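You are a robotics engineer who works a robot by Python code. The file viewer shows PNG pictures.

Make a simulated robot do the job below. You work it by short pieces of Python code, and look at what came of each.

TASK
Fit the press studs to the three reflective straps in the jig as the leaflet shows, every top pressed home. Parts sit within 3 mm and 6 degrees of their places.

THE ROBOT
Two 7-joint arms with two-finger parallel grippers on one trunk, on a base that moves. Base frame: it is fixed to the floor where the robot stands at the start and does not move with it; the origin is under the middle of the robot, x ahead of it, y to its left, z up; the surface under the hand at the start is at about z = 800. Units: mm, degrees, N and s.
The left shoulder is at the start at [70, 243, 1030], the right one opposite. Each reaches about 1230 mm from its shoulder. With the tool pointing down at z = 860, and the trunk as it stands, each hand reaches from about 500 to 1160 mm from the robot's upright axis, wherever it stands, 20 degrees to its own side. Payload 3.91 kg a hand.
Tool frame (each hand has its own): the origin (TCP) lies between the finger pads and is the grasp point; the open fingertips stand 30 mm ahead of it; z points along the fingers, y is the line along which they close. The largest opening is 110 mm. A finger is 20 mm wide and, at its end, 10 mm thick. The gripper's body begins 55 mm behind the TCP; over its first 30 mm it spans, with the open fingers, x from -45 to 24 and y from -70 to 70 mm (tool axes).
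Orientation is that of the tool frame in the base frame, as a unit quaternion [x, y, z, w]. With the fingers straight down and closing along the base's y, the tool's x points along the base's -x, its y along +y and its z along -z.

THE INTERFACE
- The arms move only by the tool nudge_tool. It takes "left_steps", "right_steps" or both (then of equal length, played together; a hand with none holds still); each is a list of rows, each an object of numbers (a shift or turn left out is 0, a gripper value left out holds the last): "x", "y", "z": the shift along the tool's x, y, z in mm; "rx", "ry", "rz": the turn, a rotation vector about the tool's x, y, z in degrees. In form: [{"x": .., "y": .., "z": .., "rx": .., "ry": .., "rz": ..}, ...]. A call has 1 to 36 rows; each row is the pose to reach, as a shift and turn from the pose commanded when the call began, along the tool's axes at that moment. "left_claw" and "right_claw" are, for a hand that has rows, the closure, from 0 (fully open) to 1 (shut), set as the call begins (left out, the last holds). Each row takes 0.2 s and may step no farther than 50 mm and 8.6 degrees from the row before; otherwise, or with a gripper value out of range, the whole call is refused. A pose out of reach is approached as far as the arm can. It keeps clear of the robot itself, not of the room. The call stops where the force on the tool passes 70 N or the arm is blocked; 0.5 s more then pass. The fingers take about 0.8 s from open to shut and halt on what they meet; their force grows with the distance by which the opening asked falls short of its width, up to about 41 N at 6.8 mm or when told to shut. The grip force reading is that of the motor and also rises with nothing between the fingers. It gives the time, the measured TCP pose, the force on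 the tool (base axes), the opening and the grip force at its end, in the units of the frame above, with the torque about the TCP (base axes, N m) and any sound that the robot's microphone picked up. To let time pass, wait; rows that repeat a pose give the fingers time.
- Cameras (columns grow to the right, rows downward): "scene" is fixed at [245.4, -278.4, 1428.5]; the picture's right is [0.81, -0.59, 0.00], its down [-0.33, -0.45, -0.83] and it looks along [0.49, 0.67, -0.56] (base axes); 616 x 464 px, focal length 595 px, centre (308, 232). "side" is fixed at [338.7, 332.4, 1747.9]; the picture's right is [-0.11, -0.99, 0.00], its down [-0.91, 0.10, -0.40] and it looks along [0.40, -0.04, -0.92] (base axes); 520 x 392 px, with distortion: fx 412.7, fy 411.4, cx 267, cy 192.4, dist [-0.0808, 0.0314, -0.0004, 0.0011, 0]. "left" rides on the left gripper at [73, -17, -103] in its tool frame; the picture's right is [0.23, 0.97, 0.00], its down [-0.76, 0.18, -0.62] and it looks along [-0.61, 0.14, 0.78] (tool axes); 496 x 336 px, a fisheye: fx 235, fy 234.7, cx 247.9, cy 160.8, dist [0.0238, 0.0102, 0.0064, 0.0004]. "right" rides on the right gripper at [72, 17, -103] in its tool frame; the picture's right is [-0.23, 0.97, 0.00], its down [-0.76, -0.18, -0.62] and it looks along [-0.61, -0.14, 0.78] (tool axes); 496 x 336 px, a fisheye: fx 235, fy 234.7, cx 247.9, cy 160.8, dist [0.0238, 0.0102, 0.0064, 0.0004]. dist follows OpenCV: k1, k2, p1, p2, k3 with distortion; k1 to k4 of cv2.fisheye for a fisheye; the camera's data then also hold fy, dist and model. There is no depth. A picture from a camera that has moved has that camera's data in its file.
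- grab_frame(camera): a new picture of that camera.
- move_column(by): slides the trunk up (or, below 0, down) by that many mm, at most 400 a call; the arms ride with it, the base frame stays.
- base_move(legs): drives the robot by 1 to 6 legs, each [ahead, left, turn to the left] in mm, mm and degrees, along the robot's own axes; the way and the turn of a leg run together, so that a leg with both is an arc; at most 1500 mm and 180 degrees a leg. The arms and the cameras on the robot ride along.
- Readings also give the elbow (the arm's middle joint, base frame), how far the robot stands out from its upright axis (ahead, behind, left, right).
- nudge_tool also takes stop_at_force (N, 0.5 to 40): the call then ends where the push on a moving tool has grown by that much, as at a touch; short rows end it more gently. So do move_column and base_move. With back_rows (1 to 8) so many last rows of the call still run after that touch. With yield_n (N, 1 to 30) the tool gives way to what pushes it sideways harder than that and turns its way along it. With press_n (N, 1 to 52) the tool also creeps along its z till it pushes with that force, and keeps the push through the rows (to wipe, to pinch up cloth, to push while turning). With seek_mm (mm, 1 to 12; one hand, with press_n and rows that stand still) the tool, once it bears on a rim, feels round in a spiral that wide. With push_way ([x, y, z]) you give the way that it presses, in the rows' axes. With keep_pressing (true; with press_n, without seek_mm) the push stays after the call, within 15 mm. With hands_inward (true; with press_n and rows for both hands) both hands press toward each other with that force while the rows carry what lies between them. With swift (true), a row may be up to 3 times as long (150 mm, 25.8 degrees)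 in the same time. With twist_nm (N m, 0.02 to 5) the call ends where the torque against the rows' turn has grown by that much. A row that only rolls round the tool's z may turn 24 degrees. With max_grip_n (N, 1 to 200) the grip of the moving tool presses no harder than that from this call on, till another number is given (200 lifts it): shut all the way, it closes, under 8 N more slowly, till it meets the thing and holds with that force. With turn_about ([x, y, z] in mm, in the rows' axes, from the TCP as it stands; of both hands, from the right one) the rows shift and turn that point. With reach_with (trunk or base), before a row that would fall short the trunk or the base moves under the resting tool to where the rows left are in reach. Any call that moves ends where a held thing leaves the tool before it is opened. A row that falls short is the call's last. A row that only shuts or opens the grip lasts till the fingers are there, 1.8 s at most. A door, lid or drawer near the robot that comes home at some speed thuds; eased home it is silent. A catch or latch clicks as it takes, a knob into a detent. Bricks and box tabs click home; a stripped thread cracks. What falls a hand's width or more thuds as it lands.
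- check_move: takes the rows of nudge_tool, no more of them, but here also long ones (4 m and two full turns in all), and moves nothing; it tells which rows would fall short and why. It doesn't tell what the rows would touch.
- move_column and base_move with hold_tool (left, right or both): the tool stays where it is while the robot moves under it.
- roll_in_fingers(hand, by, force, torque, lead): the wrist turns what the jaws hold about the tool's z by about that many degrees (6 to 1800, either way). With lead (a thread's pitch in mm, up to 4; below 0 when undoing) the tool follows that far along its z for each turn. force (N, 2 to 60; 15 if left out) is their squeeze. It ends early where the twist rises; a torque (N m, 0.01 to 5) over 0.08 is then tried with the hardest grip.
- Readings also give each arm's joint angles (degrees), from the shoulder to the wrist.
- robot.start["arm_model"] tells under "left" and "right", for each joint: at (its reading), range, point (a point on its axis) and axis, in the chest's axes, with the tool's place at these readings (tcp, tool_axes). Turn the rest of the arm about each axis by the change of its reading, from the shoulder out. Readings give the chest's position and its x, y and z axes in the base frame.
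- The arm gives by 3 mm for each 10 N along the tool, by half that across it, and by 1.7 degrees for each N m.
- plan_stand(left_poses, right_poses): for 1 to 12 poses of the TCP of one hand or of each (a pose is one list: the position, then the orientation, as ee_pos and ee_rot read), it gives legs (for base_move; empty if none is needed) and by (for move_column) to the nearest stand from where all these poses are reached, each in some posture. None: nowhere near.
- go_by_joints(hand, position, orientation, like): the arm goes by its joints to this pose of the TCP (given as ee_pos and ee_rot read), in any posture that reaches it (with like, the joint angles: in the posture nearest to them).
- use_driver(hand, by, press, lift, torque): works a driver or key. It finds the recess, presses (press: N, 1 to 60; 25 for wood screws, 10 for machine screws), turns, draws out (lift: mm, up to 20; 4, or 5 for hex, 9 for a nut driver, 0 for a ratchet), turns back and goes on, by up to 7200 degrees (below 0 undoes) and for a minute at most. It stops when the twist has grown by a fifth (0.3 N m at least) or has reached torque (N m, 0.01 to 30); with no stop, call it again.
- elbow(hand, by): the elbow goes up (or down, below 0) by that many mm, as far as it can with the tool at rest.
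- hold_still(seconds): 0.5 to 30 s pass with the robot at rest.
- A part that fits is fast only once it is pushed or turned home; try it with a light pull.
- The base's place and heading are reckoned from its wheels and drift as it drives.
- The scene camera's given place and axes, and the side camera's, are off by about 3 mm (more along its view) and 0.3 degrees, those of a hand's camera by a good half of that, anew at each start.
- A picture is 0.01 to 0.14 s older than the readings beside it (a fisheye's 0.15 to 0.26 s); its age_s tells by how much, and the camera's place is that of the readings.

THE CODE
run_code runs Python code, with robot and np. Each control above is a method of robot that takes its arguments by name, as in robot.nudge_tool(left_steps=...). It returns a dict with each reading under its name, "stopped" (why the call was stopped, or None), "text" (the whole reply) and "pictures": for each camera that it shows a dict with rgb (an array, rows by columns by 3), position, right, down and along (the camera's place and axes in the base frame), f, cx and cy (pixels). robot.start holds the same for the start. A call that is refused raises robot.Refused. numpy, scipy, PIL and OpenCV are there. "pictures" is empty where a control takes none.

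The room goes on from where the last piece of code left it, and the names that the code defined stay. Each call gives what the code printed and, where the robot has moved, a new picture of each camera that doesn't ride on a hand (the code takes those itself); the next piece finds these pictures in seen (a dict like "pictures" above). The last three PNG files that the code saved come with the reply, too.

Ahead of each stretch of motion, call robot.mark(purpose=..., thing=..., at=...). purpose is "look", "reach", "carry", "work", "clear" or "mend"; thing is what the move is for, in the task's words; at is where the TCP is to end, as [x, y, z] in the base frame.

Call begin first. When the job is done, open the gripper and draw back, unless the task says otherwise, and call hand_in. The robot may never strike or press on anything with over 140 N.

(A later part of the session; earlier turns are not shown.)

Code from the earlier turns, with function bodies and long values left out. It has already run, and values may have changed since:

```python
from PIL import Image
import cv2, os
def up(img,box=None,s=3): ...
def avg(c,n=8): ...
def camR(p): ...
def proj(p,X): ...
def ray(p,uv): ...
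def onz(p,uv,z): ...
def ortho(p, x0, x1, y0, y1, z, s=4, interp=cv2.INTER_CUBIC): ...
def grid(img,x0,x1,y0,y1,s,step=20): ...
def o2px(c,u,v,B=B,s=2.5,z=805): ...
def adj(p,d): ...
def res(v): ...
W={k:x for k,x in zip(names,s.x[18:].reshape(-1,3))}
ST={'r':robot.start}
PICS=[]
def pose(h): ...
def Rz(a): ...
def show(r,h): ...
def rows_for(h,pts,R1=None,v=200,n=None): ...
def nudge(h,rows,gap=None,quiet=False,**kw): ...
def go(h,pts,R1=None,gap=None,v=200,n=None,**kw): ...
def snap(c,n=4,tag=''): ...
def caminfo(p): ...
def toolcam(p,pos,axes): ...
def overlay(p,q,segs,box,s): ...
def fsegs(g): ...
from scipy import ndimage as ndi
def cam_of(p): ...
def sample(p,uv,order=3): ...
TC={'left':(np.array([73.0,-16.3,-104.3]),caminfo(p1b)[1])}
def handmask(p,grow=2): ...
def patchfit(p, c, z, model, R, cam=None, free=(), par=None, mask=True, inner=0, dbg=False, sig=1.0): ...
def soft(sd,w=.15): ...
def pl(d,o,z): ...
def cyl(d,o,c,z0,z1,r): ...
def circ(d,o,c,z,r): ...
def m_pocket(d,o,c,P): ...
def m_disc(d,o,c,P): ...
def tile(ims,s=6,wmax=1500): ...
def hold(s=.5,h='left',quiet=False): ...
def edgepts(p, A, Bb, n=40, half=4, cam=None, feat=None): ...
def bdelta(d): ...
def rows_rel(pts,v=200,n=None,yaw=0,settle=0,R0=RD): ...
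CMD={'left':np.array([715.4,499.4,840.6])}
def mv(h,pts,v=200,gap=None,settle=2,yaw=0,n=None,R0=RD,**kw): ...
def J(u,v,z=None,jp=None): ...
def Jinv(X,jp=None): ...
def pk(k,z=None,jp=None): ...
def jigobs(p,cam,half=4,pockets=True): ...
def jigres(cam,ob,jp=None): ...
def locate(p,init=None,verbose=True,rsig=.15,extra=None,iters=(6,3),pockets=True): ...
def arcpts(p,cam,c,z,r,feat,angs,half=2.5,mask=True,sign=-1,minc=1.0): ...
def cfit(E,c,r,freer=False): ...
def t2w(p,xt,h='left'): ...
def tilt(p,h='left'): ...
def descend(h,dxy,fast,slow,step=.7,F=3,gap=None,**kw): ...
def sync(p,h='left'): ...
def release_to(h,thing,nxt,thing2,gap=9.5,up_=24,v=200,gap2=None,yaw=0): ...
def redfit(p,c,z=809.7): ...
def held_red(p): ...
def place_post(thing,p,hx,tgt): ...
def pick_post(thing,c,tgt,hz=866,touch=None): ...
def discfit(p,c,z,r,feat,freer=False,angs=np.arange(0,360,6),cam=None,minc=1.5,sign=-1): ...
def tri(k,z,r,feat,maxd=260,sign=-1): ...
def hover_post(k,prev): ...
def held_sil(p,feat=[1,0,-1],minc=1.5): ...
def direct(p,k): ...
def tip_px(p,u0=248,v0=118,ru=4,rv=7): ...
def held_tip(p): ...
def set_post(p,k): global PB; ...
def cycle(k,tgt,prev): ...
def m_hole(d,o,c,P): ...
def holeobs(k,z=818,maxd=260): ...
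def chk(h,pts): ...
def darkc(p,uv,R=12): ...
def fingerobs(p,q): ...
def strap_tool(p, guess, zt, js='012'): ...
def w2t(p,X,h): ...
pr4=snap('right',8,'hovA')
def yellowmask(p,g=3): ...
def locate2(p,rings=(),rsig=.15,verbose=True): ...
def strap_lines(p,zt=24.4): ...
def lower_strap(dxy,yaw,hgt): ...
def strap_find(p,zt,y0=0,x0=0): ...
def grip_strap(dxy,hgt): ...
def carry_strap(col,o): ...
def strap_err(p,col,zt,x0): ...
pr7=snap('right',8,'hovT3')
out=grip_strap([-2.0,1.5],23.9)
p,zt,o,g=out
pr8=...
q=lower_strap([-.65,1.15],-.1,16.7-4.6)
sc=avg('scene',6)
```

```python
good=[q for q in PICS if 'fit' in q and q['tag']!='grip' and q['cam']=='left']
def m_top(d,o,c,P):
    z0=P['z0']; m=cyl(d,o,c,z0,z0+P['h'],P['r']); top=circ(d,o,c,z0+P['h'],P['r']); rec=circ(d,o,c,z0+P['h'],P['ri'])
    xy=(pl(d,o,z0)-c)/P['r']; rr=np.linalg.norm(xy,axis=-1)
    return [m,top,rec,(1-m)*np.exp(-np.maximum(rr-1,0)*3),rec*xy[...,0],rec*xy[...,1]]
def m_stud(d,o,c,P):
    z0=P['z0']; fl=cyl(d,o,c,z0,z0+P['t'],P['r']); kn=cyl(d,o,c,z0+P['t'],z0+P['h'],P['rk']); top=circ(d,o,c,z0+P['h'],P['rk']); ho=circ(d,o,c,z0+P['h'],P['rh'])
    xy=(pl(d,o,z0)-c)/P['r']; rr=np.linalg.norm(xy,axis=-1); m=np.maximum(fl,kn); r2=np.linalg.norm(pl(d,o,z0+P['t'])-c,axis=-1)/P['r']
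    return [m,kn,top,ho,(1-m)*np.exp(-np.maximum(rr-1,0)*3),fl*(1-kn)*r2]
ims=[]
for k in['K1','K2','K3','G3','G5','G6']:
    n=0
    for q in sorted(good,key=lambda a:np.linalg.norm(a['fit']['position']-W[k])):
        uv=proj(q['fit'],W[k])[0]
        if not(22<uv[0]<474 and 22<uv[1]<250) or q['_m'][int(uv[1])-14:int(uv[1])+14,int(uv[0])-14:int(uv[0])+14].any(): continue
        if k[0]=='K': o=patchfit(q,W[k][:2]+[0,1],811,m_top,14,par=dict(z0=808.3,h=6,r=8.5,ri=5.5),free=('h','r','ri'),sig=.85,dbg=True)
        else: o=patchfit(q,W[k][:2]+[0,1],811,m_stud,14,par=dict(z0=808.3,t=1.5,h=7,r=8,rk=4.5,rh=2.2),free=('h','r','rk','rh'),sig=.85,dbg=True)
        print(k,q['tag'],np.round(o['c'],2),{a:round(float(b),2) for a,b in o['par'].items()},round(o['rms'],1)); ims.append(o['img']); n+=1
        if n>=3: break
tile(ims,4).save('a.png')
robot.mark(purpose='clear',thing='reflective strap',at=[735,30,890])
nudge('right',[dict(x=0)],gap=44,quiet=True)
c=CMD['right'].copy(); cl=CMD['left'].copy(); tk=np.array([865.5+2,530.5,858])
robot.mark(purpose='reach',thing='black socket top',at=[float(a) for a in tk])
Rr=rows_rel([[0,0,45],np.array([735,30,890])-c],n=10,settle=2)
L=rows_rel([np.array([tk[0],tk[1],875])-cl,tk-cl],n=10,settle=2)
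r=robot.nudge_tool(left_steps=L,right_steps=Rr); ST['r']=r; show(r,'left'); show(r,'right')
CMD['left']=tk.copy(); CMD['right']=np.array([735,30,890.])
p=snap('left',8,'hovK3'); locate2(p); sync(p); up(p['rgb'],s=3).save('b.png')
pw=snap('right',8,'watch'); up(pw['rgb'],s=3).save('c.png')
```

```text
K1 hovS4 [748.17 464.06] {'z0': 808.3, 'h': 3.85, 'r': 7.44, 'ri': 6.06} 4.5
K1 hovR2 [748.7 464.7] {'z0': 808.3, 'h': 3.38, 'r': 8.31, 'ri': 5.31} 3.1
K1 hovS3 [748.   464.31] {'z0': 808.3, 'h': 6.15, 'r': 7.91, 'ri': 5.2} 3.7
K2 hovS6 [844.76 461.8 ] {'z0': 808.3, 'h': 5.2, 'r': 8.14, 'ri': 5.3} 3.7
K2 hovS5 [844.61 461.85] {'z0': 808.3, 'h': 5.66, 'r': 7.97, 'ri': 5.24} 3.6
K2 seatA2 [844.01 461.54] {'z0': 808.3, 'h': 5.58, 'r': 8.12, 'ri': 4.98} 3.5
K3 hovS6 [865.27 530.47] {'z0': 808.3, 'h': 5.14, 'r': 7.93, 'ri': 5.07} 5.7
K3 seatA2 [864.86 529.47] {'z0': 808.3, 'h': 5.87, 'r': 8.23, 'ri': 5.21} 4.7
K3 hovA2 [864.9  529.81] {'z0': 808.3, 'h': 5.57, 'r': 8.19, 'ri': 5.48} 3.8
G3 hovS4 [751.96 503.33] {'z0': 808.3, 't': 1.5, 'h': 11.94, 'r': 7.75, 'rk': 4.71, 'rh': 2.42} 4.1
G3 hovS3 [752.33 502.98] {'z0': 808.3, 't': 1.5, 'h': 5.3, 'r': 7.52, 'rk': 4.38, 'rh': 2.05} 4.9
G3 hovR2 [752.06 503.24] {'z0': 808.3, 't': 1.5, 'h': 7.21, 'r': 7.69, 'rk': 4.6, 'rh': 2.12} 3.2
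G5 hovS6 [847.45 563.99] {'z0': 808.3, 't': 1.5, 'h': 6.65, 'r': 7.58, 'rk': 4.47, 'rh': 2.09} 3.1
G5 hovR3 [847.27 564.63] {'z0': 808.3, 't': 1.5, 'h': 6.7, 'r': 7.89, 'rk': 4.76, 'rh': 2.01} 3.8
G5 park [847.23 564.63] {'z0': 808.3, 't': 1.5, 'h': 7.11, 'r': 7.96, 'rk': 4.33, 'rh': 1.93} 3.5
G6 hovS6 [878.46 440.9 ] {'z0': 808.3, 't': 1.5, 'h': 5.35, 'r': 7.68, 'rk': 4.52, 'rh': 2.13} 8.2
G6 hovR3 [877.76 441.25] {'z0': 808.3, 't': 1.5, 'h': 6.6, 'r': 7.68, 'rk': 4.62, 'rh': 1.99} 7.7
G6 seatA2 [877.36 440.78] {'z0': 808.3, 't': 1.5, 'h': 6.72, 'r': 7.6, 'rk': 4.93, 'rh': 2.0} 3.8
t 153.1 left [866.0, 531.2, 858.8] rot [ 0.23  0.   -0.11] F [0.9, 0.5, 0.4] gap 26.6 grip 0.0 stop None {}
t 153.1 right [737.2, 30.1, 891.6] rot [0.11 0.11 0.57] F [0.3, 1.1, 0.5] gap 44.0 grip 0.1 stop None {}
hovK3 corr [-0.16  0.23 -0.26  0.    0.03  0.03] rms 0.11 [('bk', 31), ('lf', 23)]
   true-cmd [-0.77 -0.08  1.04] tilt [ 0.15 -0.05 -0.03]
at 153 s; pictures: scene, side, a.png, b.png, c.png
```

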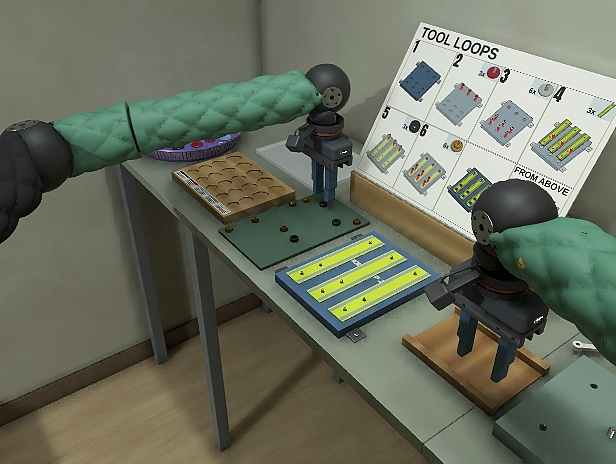

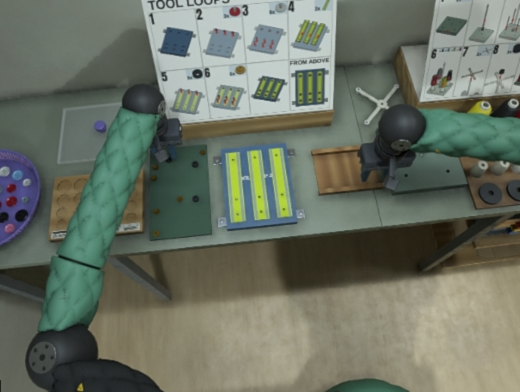

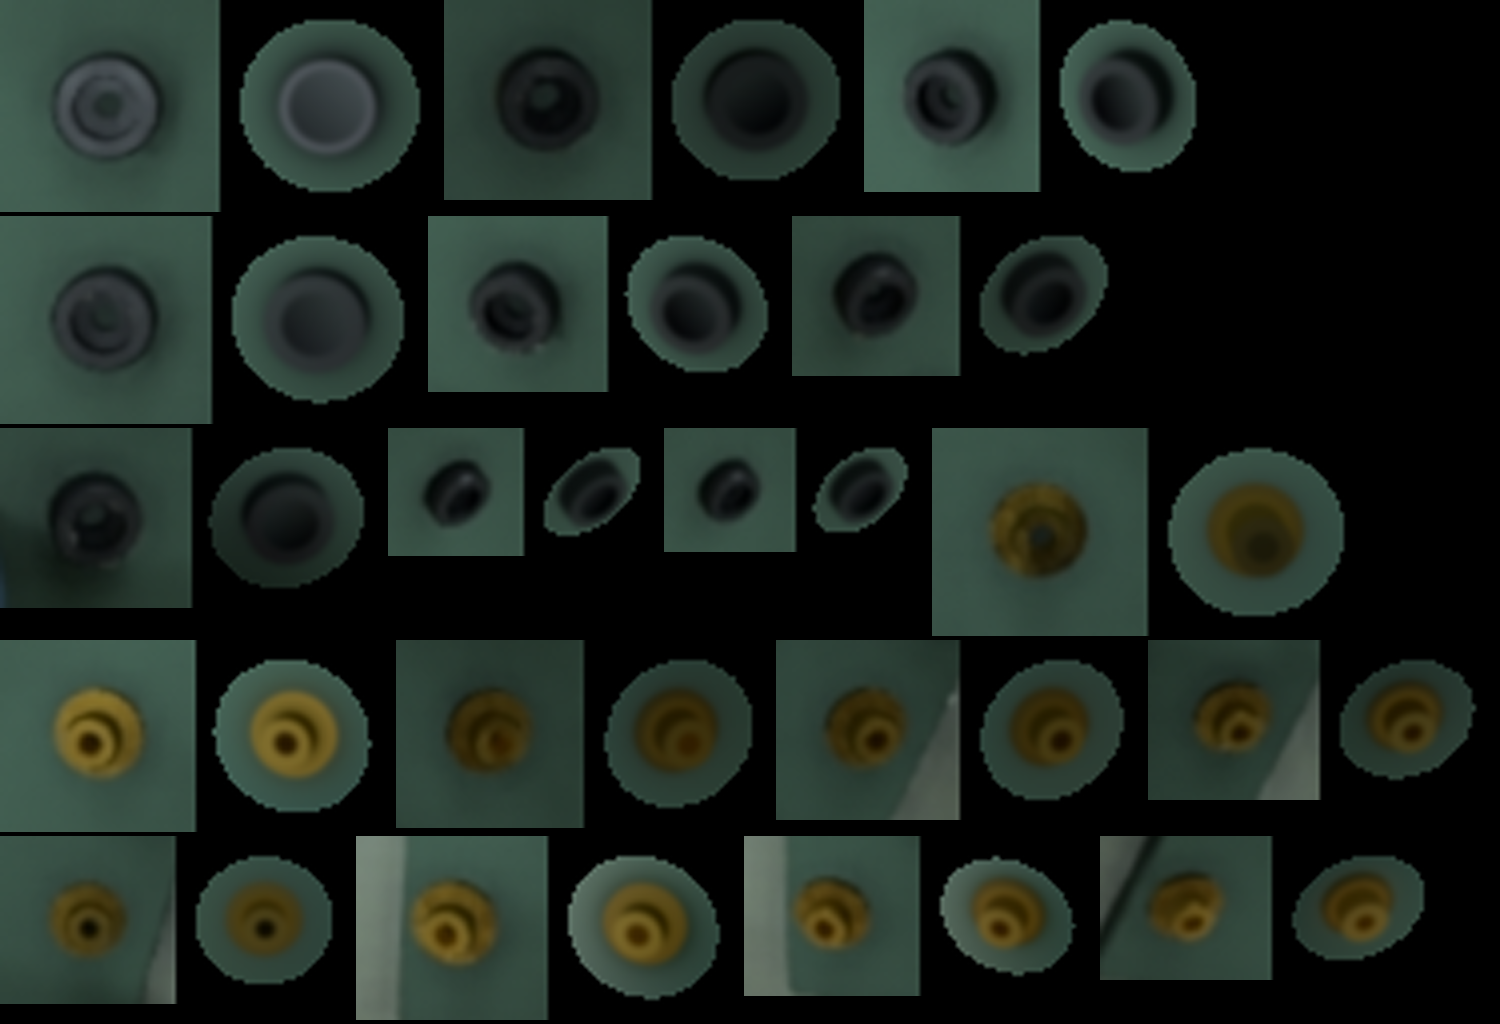

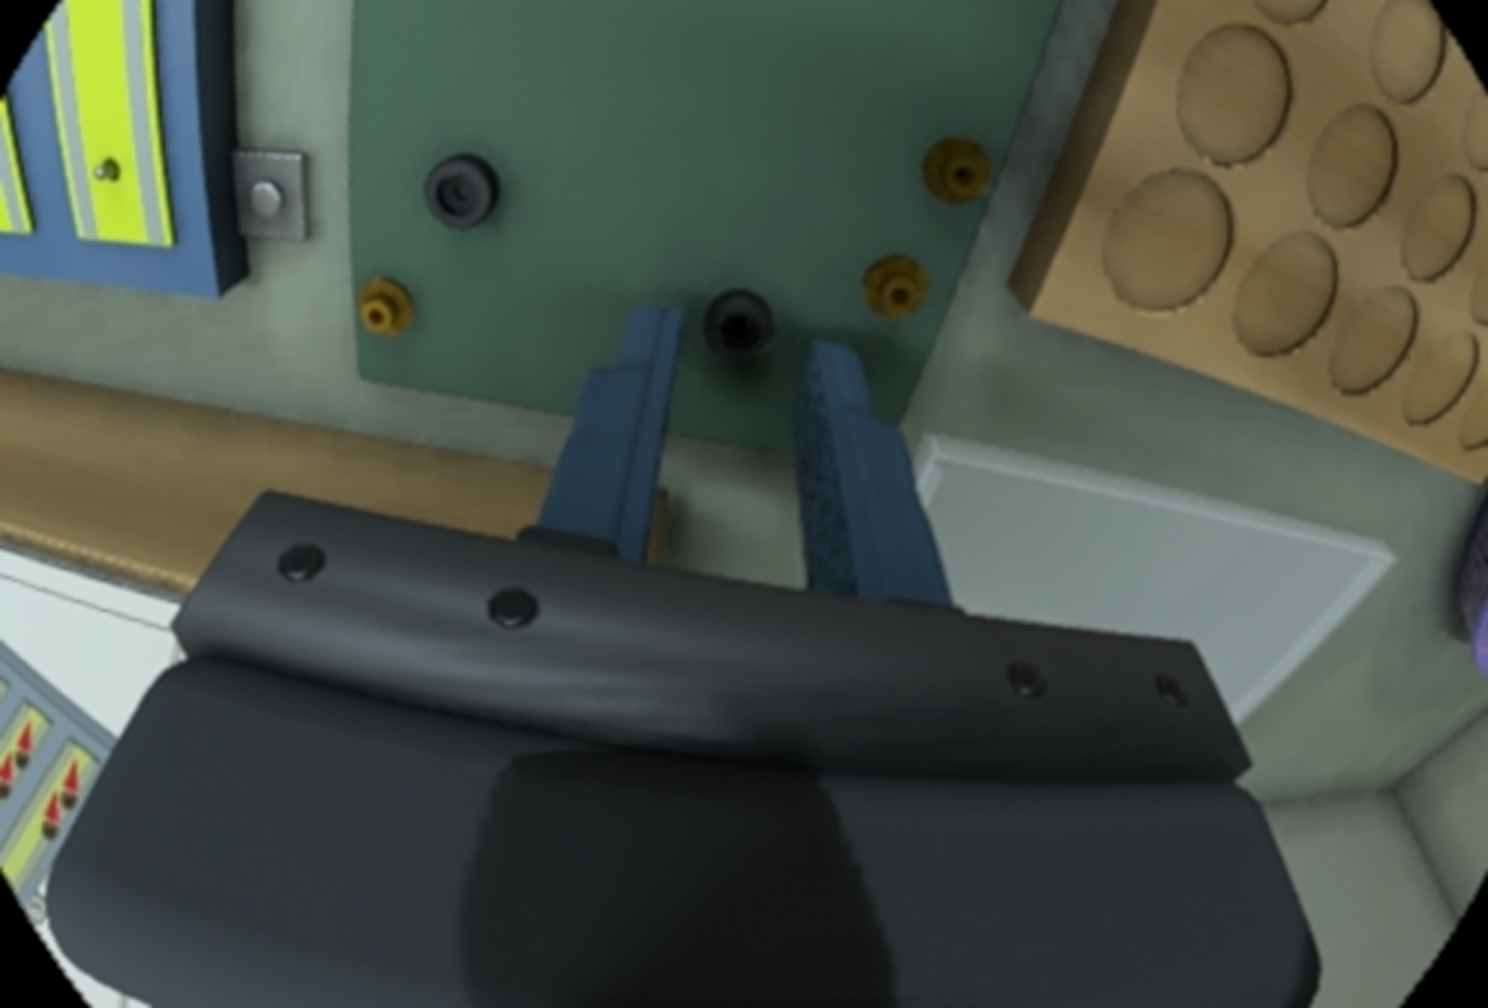

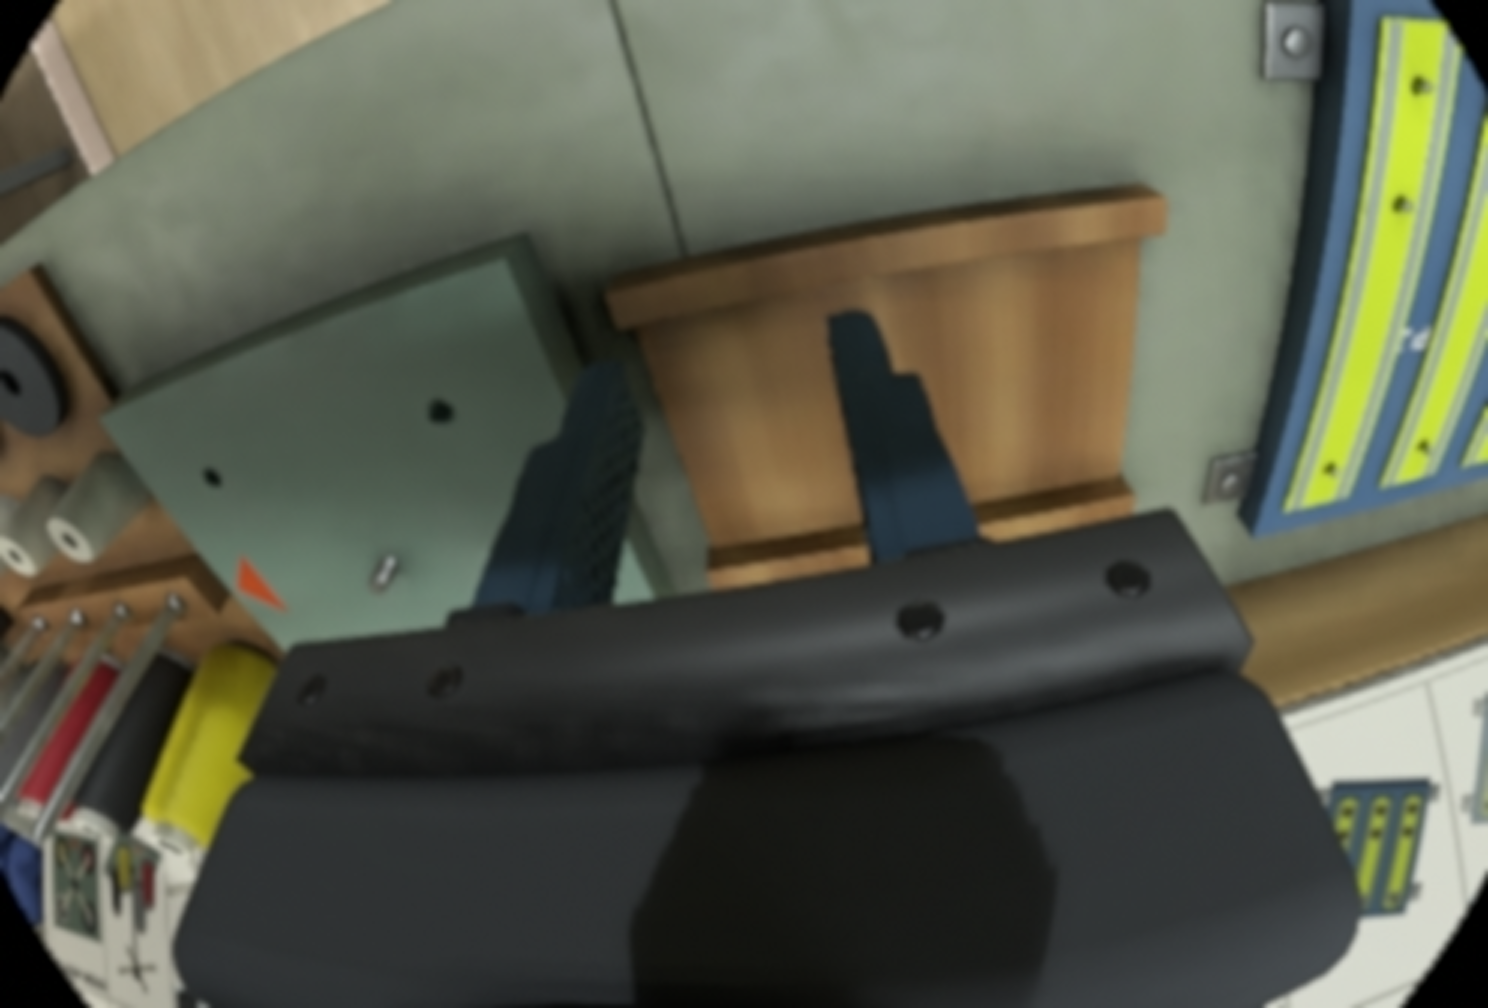

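```python
MZ=808.3
def find_socket(p,c0):
    o=patchfit(p,c0,811,m_top,13,par=dict(z0=MZ,h=5.6,r=8.1,ri=5.2),sig=.85,dbg=True); print('   socket',np.round(o['c'],2),round(o['rms'],1),round(o['vis'],2)); return o
o=find_socket(p,[865,530.3])
def grip_socket(c,gz=840.1):
    d=c-CMD['left'][:2]-[.4,0]; hgt=CMD['left'][2]-gz
    robot.mark(purpose='reach',thing='black socket top',at=[float(c[0]),float(c[1]),gz])
    zs=list(np.linspace(0,hgt-3,5)[1:])+[hgt-1,hgt]
    rows=[bdelta([d[0]*min(1,(i+1)*.5),d[1]*min(1,(i+1)*.5),-z]) for i,z in enumerate(zs)]
    r=nudge('left',rows,gap=23,stop_at_force=3); CMD['left']=np.r_[c,gz]
    if r['stopped']: return None
    r=nudge('left',[dict(x=0)]*2,gap=0,max_grip_n=200)
    q=snap('left',8,'gripK'); locate2(q); sync(q); return q
q=grip_socket(o['c'])
up(q['rgb'],(190,70,310,160),11).save('a.png')
```

```text
socket [865.73 530.25] 4.4 0.96
t 154.8 left [865.6, 530.6, 840.4] rot [ 0.11  0.   -0.11] F [-0.8, -0.1, -1.0] gap 22.9 grip 0.1 stop None {}
t 156.2 left [866.1, 530.7, 840.2] rot [ 0.11  0.11 -0.11] F [-0.4, 0.6, 0.0] gap 15.0 grip 40.6 stop None {}
gripK corr [ 0.02  0.14 -0.11 -0.   -0.01 -0.  ] rms 0.1 [('bk', 24), ('lf', 24)]
   true-cmd [-0.12 -0.03 -0.1 ] tilt [0.04 0.17 0.03]
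at 156 s; pictures: scene, side, a.png
```

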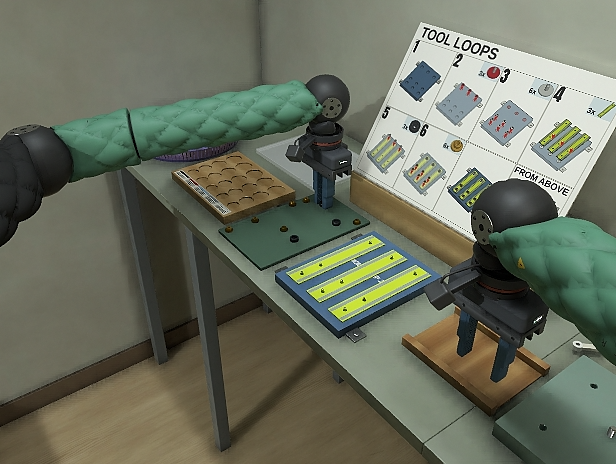

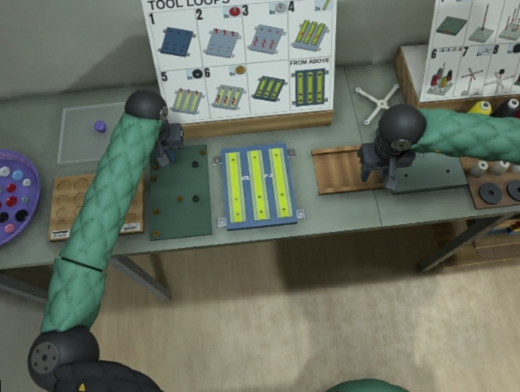

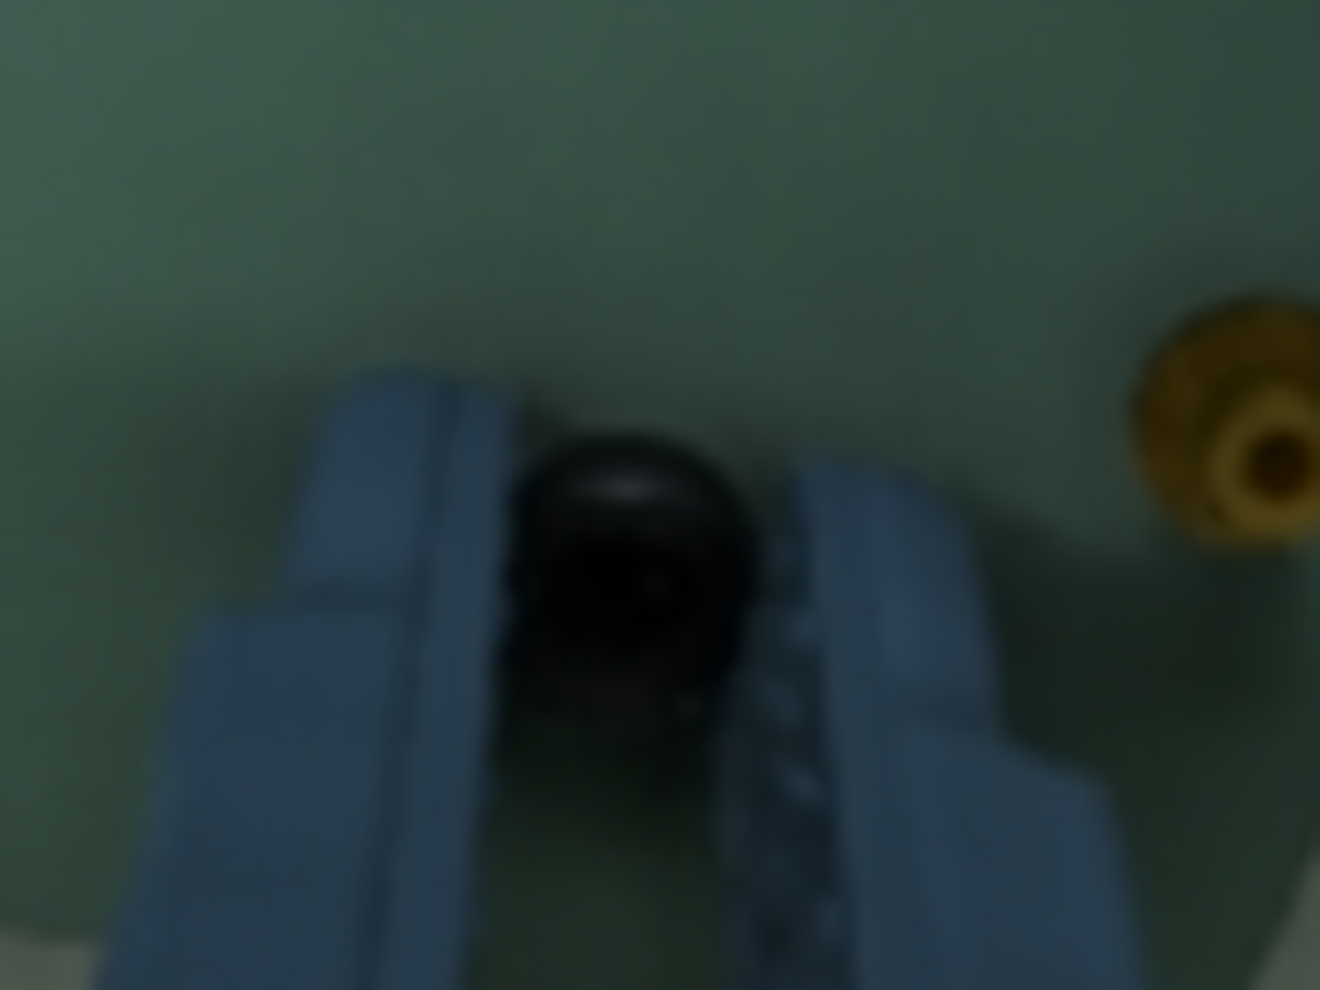

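```python
def carry_top(thing,k,hz=875,xo=0):
    c0=CMD['left'].copy(); T=pk(k); to=[T[0]+xo,T[1]-.3,hz]
    robot.mark(purpose='carry',thing=thing,at=[float(a) for a in to])
    mv('left',[[c0[0],c0[1],880],[to[0],to[1],884],to],v=180,settle=3)
    p=snap('left',10,'top'+k); locate2(p); sync(p); return p
p=carry_top('black socket top','A2')
up(p['rgb'],s=3).save('a.png'); up(p['rgb'],(205,70,295,150),14).save('b.png')
```

```text
t 158.7 left [844.4, 363.6, 875.3] rot [ 0.11  0.11 -0.11] F [0.2, -0.2, 0.6] gap 15.0 grip 41.0 stop None {}
topA2 corr [ 1.21  1.04 -0.89  0.    0.01  0.1 ] rms 0.16 [('bk', 40), ('lf', 27), ('rt', 31)]
   true-cmd [-0.71 -0.8  -0.58] tilt [0.08 0.17 0.02]
at 159 s; pictures: scene, side, a.png, b.png
```

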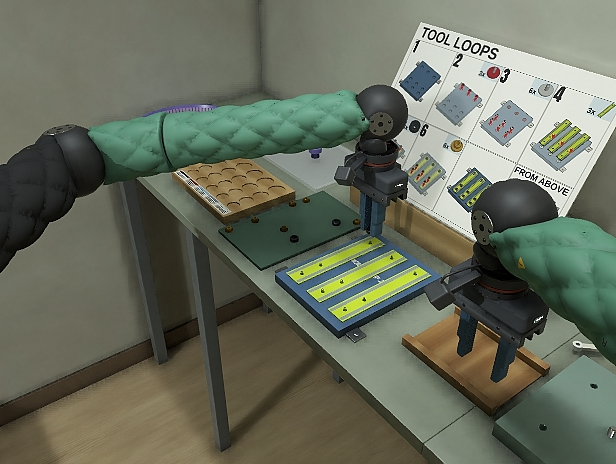

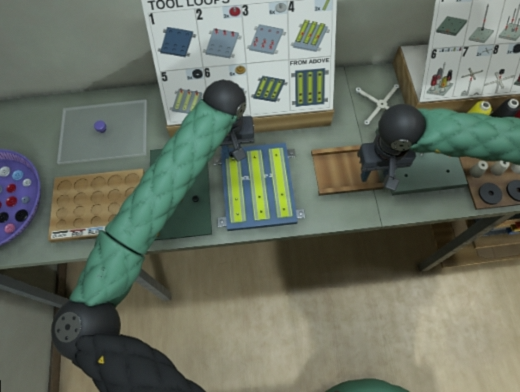

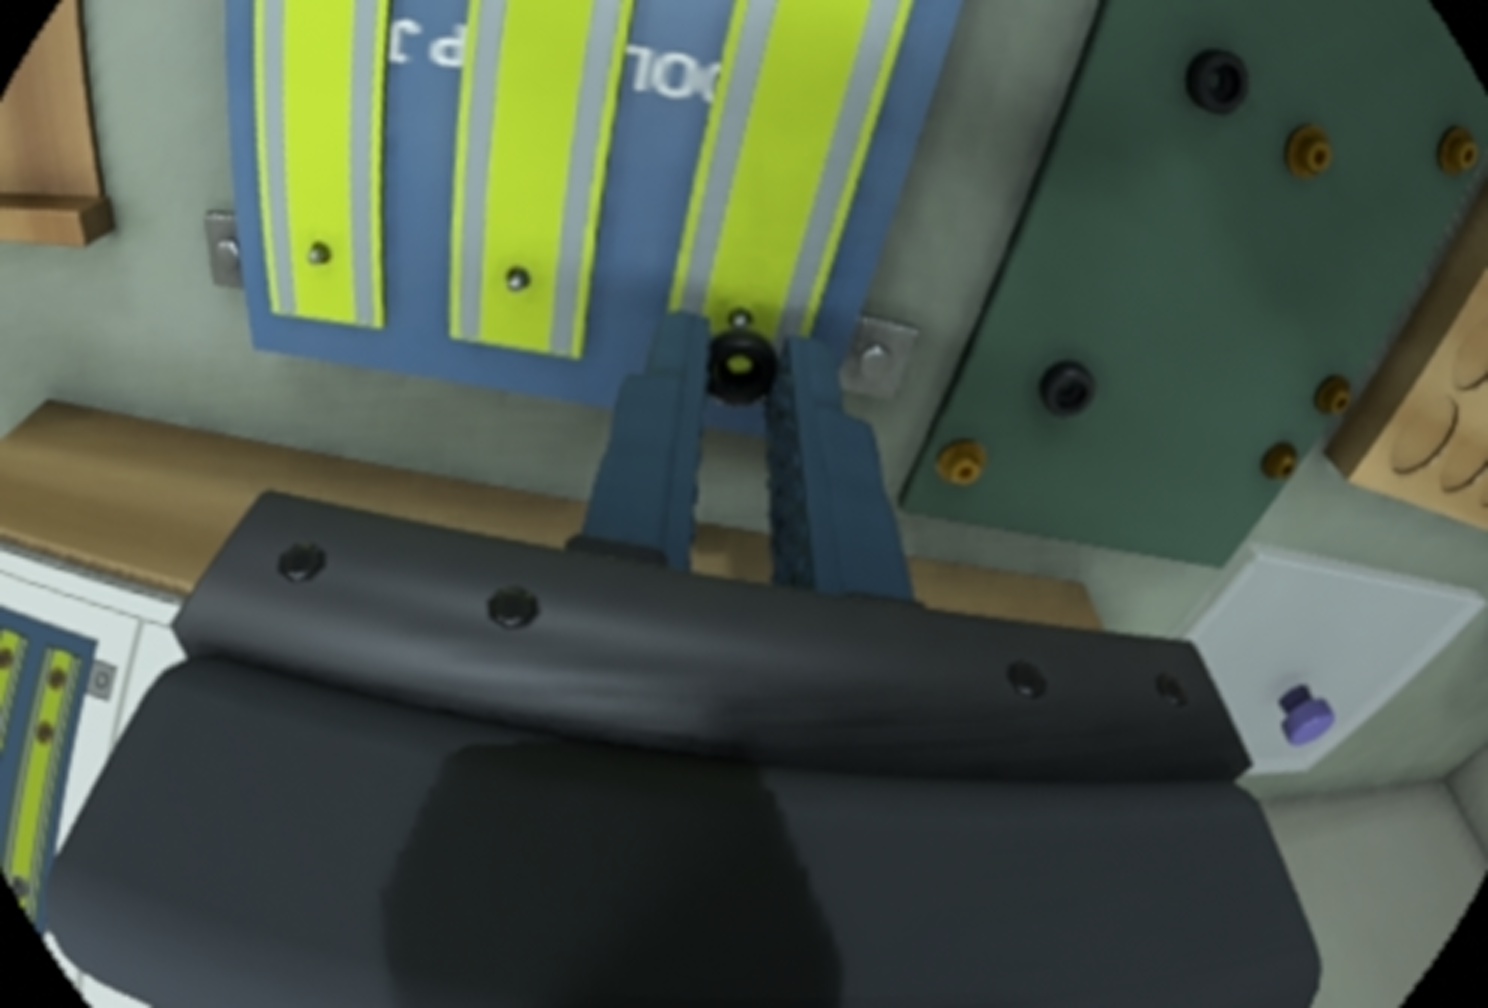

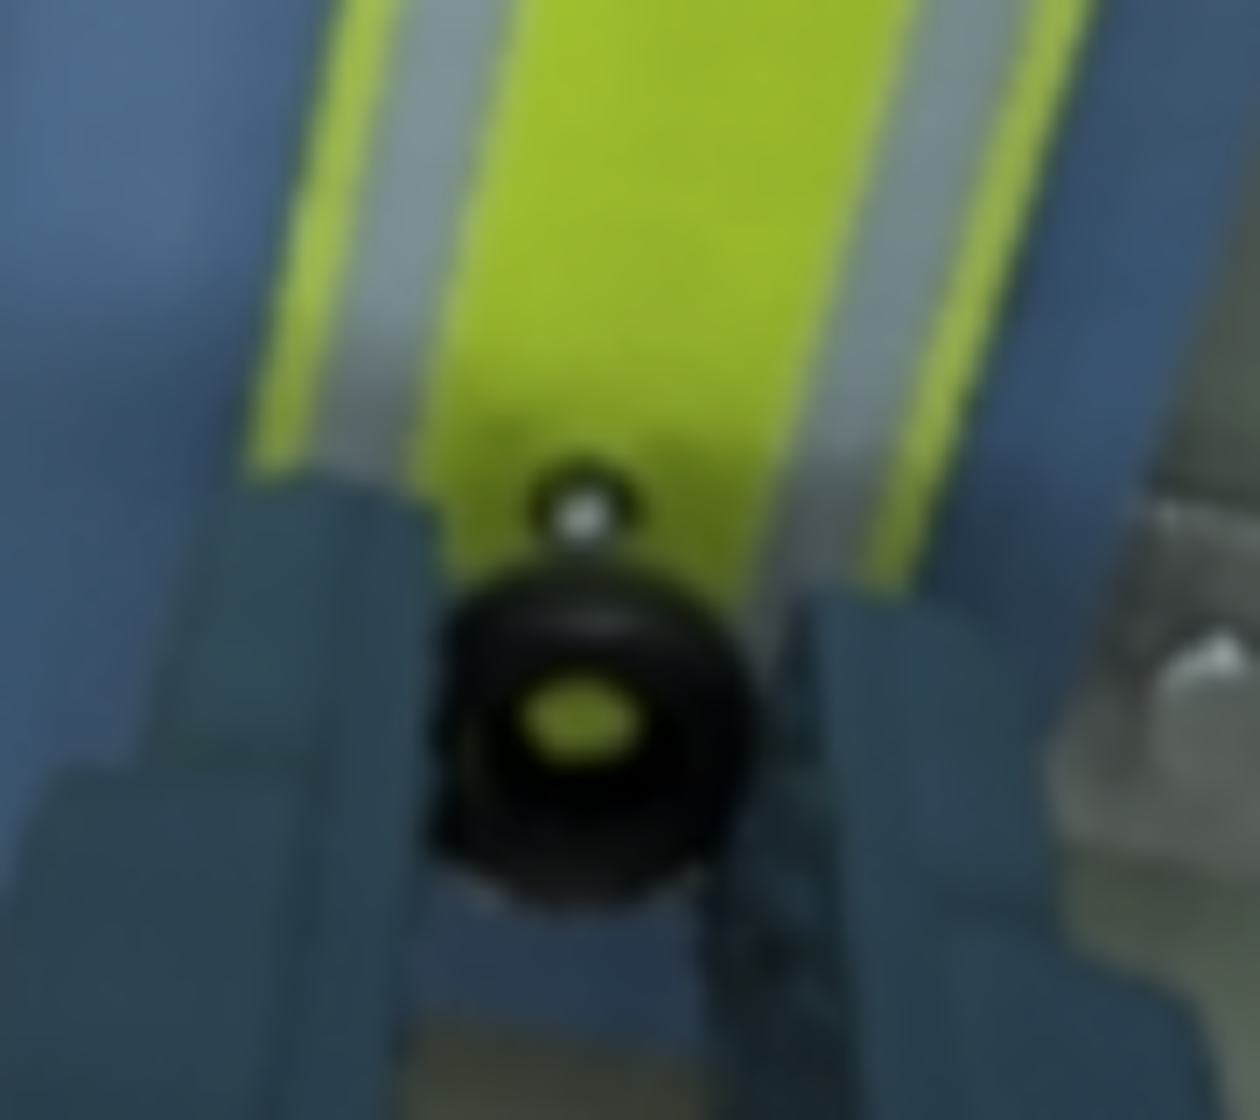

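```python
SZ=817.6; PZ=822.4
def m_post(d,o,c,P):
    hc=np.array([P['hx'],P['hy']])
    hole=circ(d,o,hc,SZ,2.85); post=cyl(d,o,c,SZ-1,PZ-1.2,1.9)
    tip=circ(d,o,c+[P['tx'],P['ty']],PZ-.5,1.0)
    rr=np.linalg.norm(pl(d,o,SZ)-hc,axis=-1); m=np.maximum(hole,post)
    return [m,post,tip,(1-m)*np.exp(-np.maximum(rr-2.85,0)/2)]
def find_post(p,k,mask=True):
    T=pk(k)[:2]+[0,-.3]
    o=patchfit(p,T,SZ+1.5,m_post,7.5,par=dict(hx=T[0],hy=T[1],tx=0.,ty=0.),free=('hx','hy','tx','ty'),sig=.85,dbg=True,mask=mask)
    P_=o['par']; m=pk(k)[:2]
    print('   post',k,np.round(o['c']-m,2),'hole',np.round([P_['hx']-m[0],P_['hy']-m[1]],2),'tip',np.round(o['c']+[P_['tx'],P_['ty']]-m,2),round(o['rms'],1),round(o['vis'],2)); return o
def heldmask(p,hx,r,z0,z1):
    qt=toolcam(p,*TC['left']); th=np.linspace(0,2*np.pi,40)
    pts=np.vstack([np.c_[hx[0]+r*np.cos(th),hx[1]+r*np.sin(th),th*0+z] for z in(z0,z1)])
    m=np.zeros(p['rgb'].shape[:2],np.uint8); cv2.fillConvexPoly(m,cv2.convexHull(np.round(proj(qt,pts)).astype(np.int32)),1)
    return (cv2.dilate(m,np.ones((3,3),np.uint8))>0)|p['_m']
def held_socket(p):
    qt=toolcam(p,*TC['left']); I=p['rgb'].astype(float); y=(I[...,1]-I[...,2])[112:131,237:257]; 
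    vv,uu=np.mgrid[112:131,237:257]; lab,n=ndi.label(y>.45*y[5:15,5:15].max()); l=lab[np.unravel_index(np.argmax(y[5:15,5:15]),(10,10))[0]+5,np.unravel_index(np.argmax(y[5:15,5:15]),(10,10))[1]+5]; w=y*(lab==l)
    uv=[(uu*w).sum()/w.sum(),(vv*w).sum()/w.sum()]; a=onz(qt,uv,30.6)[0]
    E=arcpts(p,qt,[0,0],31.5,8.1,[0,1,0],np.arange(-50,51,4),mask=False,sign=1); b,e=cfit(E,[0,0],8.1)
    E2=arcpts(p,qt,[0,0],26,8.1,[0,0,1],np.arange(145,216,4),mask=False,sign=1); b2,e2=cfit(E2,[0,0],8.1) if len(E2)>5 else([9,9],9)
    print('   held by hole',np.round(a[:2],2),int((lab==l).sum()),'near edge',np.round(b,2),round(e,2),'far edge',np.round(b2,2),round(e2,2)); return a
hx=held_socket(p)
ims=[]
for k in('A2','B2','C2'):
    o=find_post(p,k,heldmask(p,hx,8.1,26,31.7)); ims.append(o['img'])
tile(ims,12).save('a.png')
X=t2w(p,[hx[0],hx[1],31.7]); print(X,X-pk('A2'))
```

```text
held by hole [0.24 0.24] 31 near edge [0.22 0.23] 0.36 far edge [0.78 0.57] 0.11
   post A2 [ 1.22 -0.23] hole [ 0.63 -0.33] tip [-6.22 -0.59] 4.8 0.45
   post B2 [ 0.03 -0.8 ] hole [ 0.02 -0.94] tip [-0.66 -0.59] 3.6 1.0
   post C2 [ 0.41 -0.69] hole [ 0.43 -0.59] tip [-0.45 -0.4 ] 4.1 1.0
[842.76266408 363.1353479  842.72550528] [-1.04156414 -0.81796092 27.72550528]
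at 159 s; pictures: a.png
```

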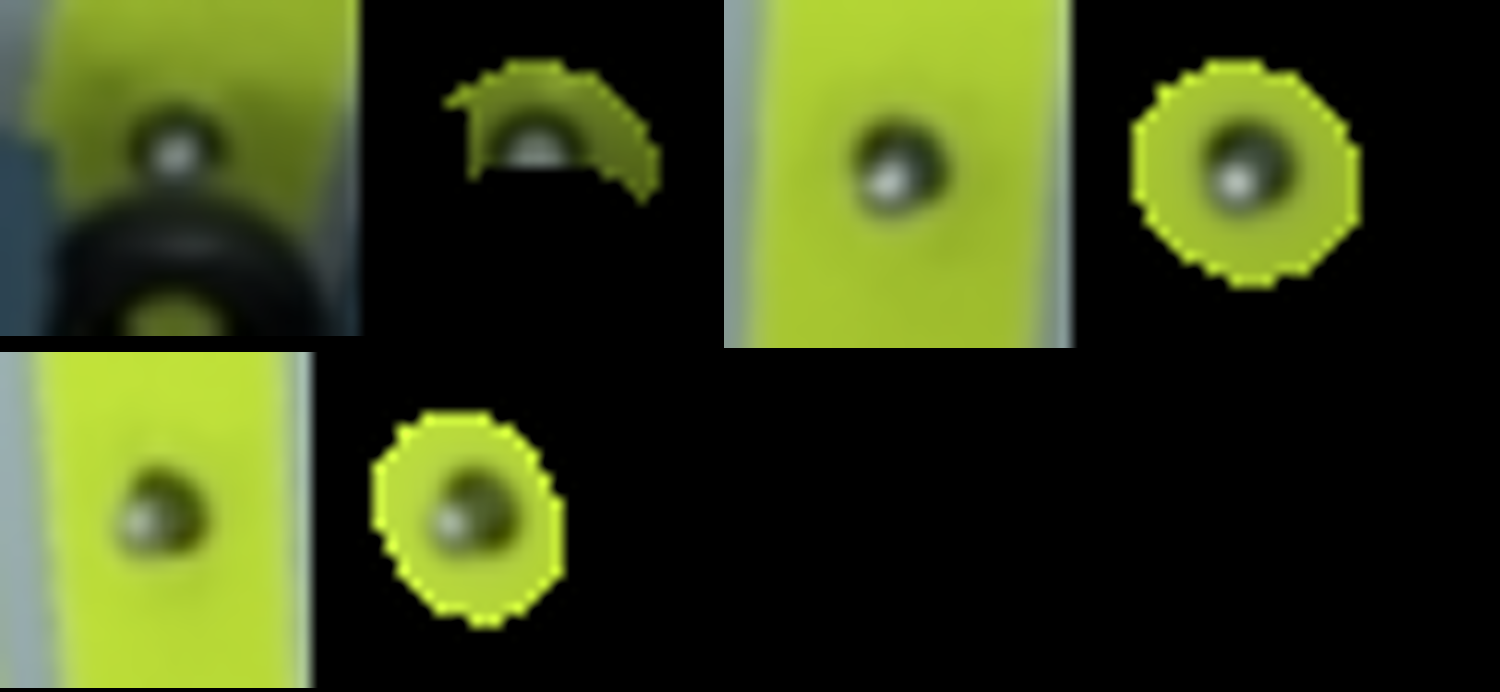

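```python
def hl_post(p,k):
    uv=proj(p['fit'],np.r_[pk(k)[:2]+[-.6,-.4],PZ-.5])[0]; u0,v0=np.round(uv).astype(int)
    g=p['rgb'][v0-3:v0+4,u0-3:u0+4,2].astype(float); j=np.unravel_index(np.argmax(g),g.shape); vv,uu=np.mgrid[:7,:7]
    w=np.maximum(g-.6*g.max(),0)*(np.hypot(vv-j[0],uu-j[1])<2.6); t=[u0-3+(w*uu).sum()/w.sum(),v0-3+(w*vv).sum()/w.sum()]
    X=onz(p['fit'],t,PZ-.5)[0][:2]; print('   highlight',k,np.round(X-pk(k)[:2],2),g.max()); return X
for k in('A2','B2','C2'): hl_post(p,k)
tgt=hl_post(p,'A2')+[.65,0]; tgt=(tgt*2+pk('A2')[:2]+[0,-.55])/3; print(tgt-pk('A2')[:2])
d=tgt-X[:2]-[.45,-.2]; print(d)
robot.mark(purpose='carry',thing='black socket top',at=[float(a) for a in CMD['left']+[d[0],d[1],-23]])
r,dz=descend('left',d,X[2]-PZ-2,10,step=.7,F=4)
print(r['text'])
q=snap('left',8,'onA2'); locate2(q); sync(q); Y=t2w(q,[hx[0],hx[1],31.7]); print(Y,Y[:2]-tgt)
up(q['rgb'],(205,70,295,150),12).save('b.png')
```

```text
highlight A2 [-1.12 -0.79] 121.0
   highlight B2 [-0.65 -0.58] 172.0
   highlight C2 [-0.45 -0.41] 142.0
   highlight A2 [-1.12 -0.79] 121.0
[-0.31413071 -0.70736661]
[0.27743343 0.3105943 ]
t 162.9 left [844.0, 365.4, 850.5] rot [ 0.11 -0.11 -0.11] F [3.7, 0.2, -1.4] gap 15.0 grip 41.2 stop stopped in row 18 (left hand): the force on the tool changed by as much as was asked; the commanded pose now lies on the row's line, as far along as the tool got {'heard': 'snap'}
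   went down about 26.7 cmd [843.4 363.2 847.7]
time_s: 162.9
left_ee_pos: [844.0, 365.4, 850.5]
left_ee_rot: [0.001, 1.0, 0.001, 0.001]
left_wrist_force: [3.7, 0.2, -1.4]
left_ft_torque: [-0.02, -0.12, 0.02]
left_finger_gap: 15.0
left_grasp_force: 41.2
left_joint angles: [79.6, 52.1, -74.3, 92.7, 83.4, -97.4, 39.1]
left_elbow: [426.8, 645.8, 985.7]
right_ee_pos: [737.3, 30.4, 891.6]
right_ee_rot: [-0.005, 1.0, 0.001, -0.001]
right_wrist_force: [-0.1, 0.5, 0.4]
right_ft_torque: [0.02, 0.04, -0.01]
right_finger_gap: 44.0
right_grasp_force: 0.2
right_joint angles: [94.5, 26.2, -90.4, 102.3, -86.2, 90.3, -104.5]
right_elbow: [569.2, -446.6, 1083.0]
left joints allow a turn about the tool's z of: [210.0, -130.0]
trunk travel left (down, up): [-488.0, 452.0]
robot x, y, heading: [-0.1, 0.6, 0.2]
stands out: [903.0, 270.0, 741.0, 518.0]
chest position: [12.3, 2.2, 1041.1]
chest axes: [[0.9999, -0.0001, -0.0109], [0.0001, 1.0, -0.0023], [0.0109, 0.0023, 0.9999]]
heard: snap
stopped in row 18 (left hand): the force on the tool changed by as much as was asked; the commanded pose now lies on the row's line, as far along as the tool got
onA2 corr [ 0.19 -1.05 -0.5  -0.01  0.1   0.11] rms 0.19 [('bk', 41), ('lf', 27), ('rt', 31)]
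   true-cmd [ 0.37 -0.07  2.38] tilt [ 0.12 -0.04  0.06]
[843.51717426 363.39801689 818.37956296] [0.02707675 0.15207469]
at 163 s; pictures: scene, side, b.png
```

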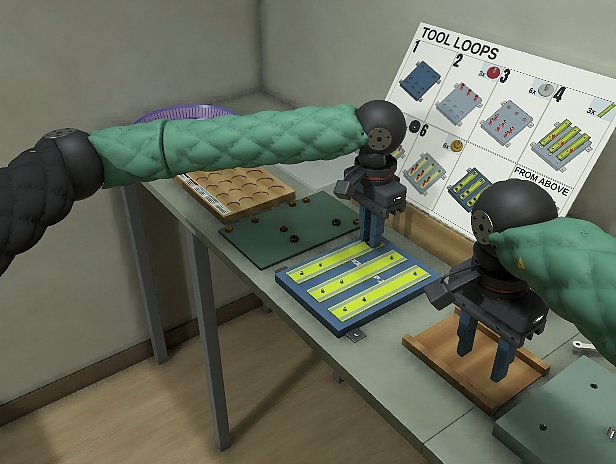

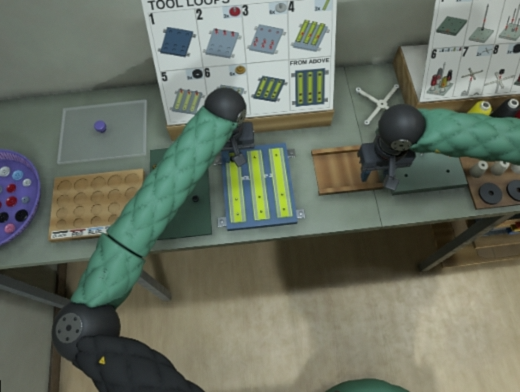

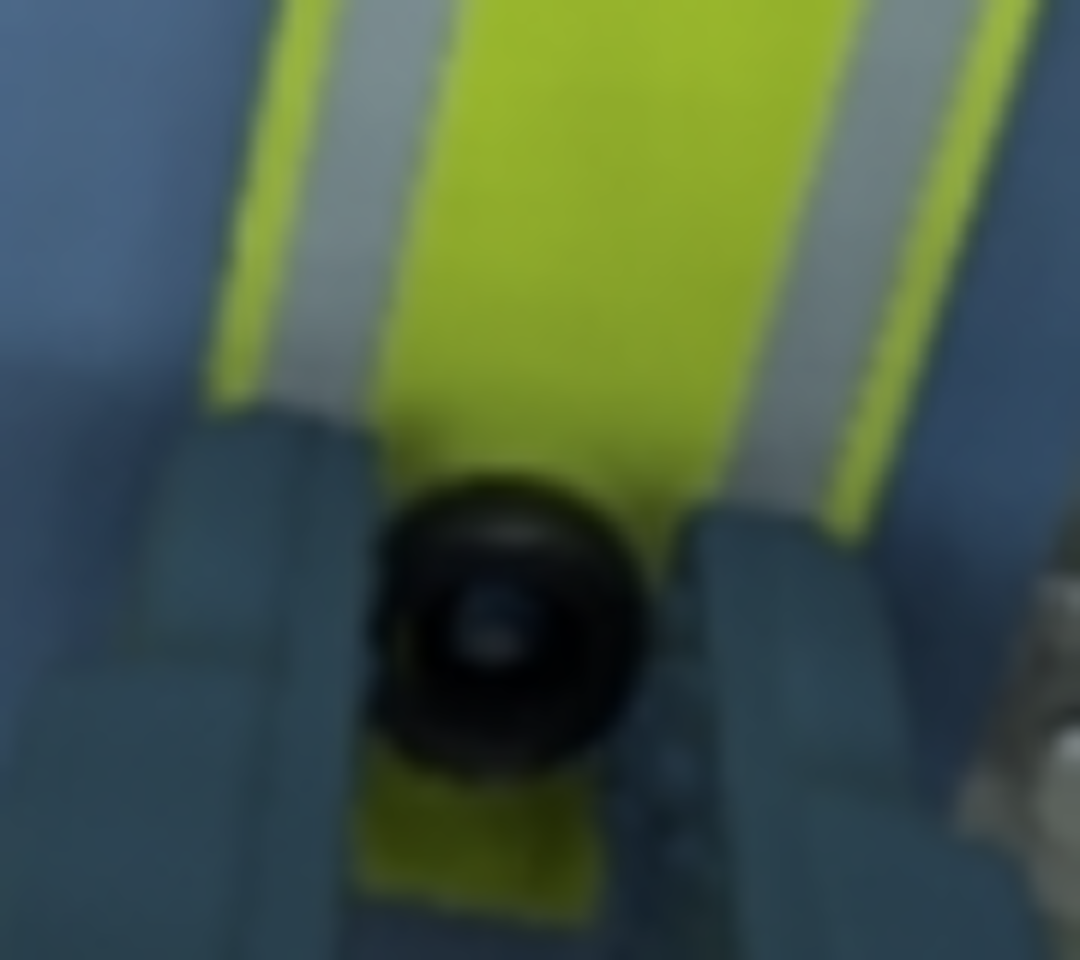

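```python
robot.mark(purpose='work',thing='black socket top',at=[float(a) for a in CMD['left']])
r=nudge('left',[dict(x=0)]*5,press_n=18); print(r['text'].split('heard')[-1][-500:])
q1=snap('left',8,'pressA2'); locate2(q1); print(t2w(q1,[hx[0],hx[1],31.7]))
pl_a=avg('scene',6)
up(q1['rgb'],(205,70,295,150),8).save('a.png')
```

```text
t 164.0 left [844.3, 364.1, 849.8] rot [ 0.   -0.11 -0.11] F [1.5, 0.6, 19.1] gap 14.9 grip 41.2 stop None {}
0.1, -0.07]
right_ft_torque: [-0.01, 0.01, -0.01]
right_finger_gap: 44.0
right_grasp_force: 0.0
right_joint angles: [94.4, 26.1, -90.5, 102.1, -86.2, 90.3, -104.6]
right_elbow: [572.1, -447.1, 1081.2]
left joints allow a turn about the tool's z of: [210.0, -130.0]
trunk travel left (down, up): [-488.0, 452.0]
robot x, y, heading: [-0.1, 0.6, 0.2]
stands out: [903.0, 270.0, 740.0, 518.0]
chest position: [9.5, 2.4, 1042.9]
chest axes: [[1.0, 0.0, -0.009], [0.0, 1.0, -0.0016], [0.009, 0.0016, 1.0]]
pressA2 corr [ 0.27 -0.02  0.39  0.    0.04  0.1 ] rms 0.17 [('bk', 40), ('lf', 27), ('rt', 31)]
[843.21541758 363.5256763  817.73650837]
at 164 s; pictures: scene, side, a.png
```

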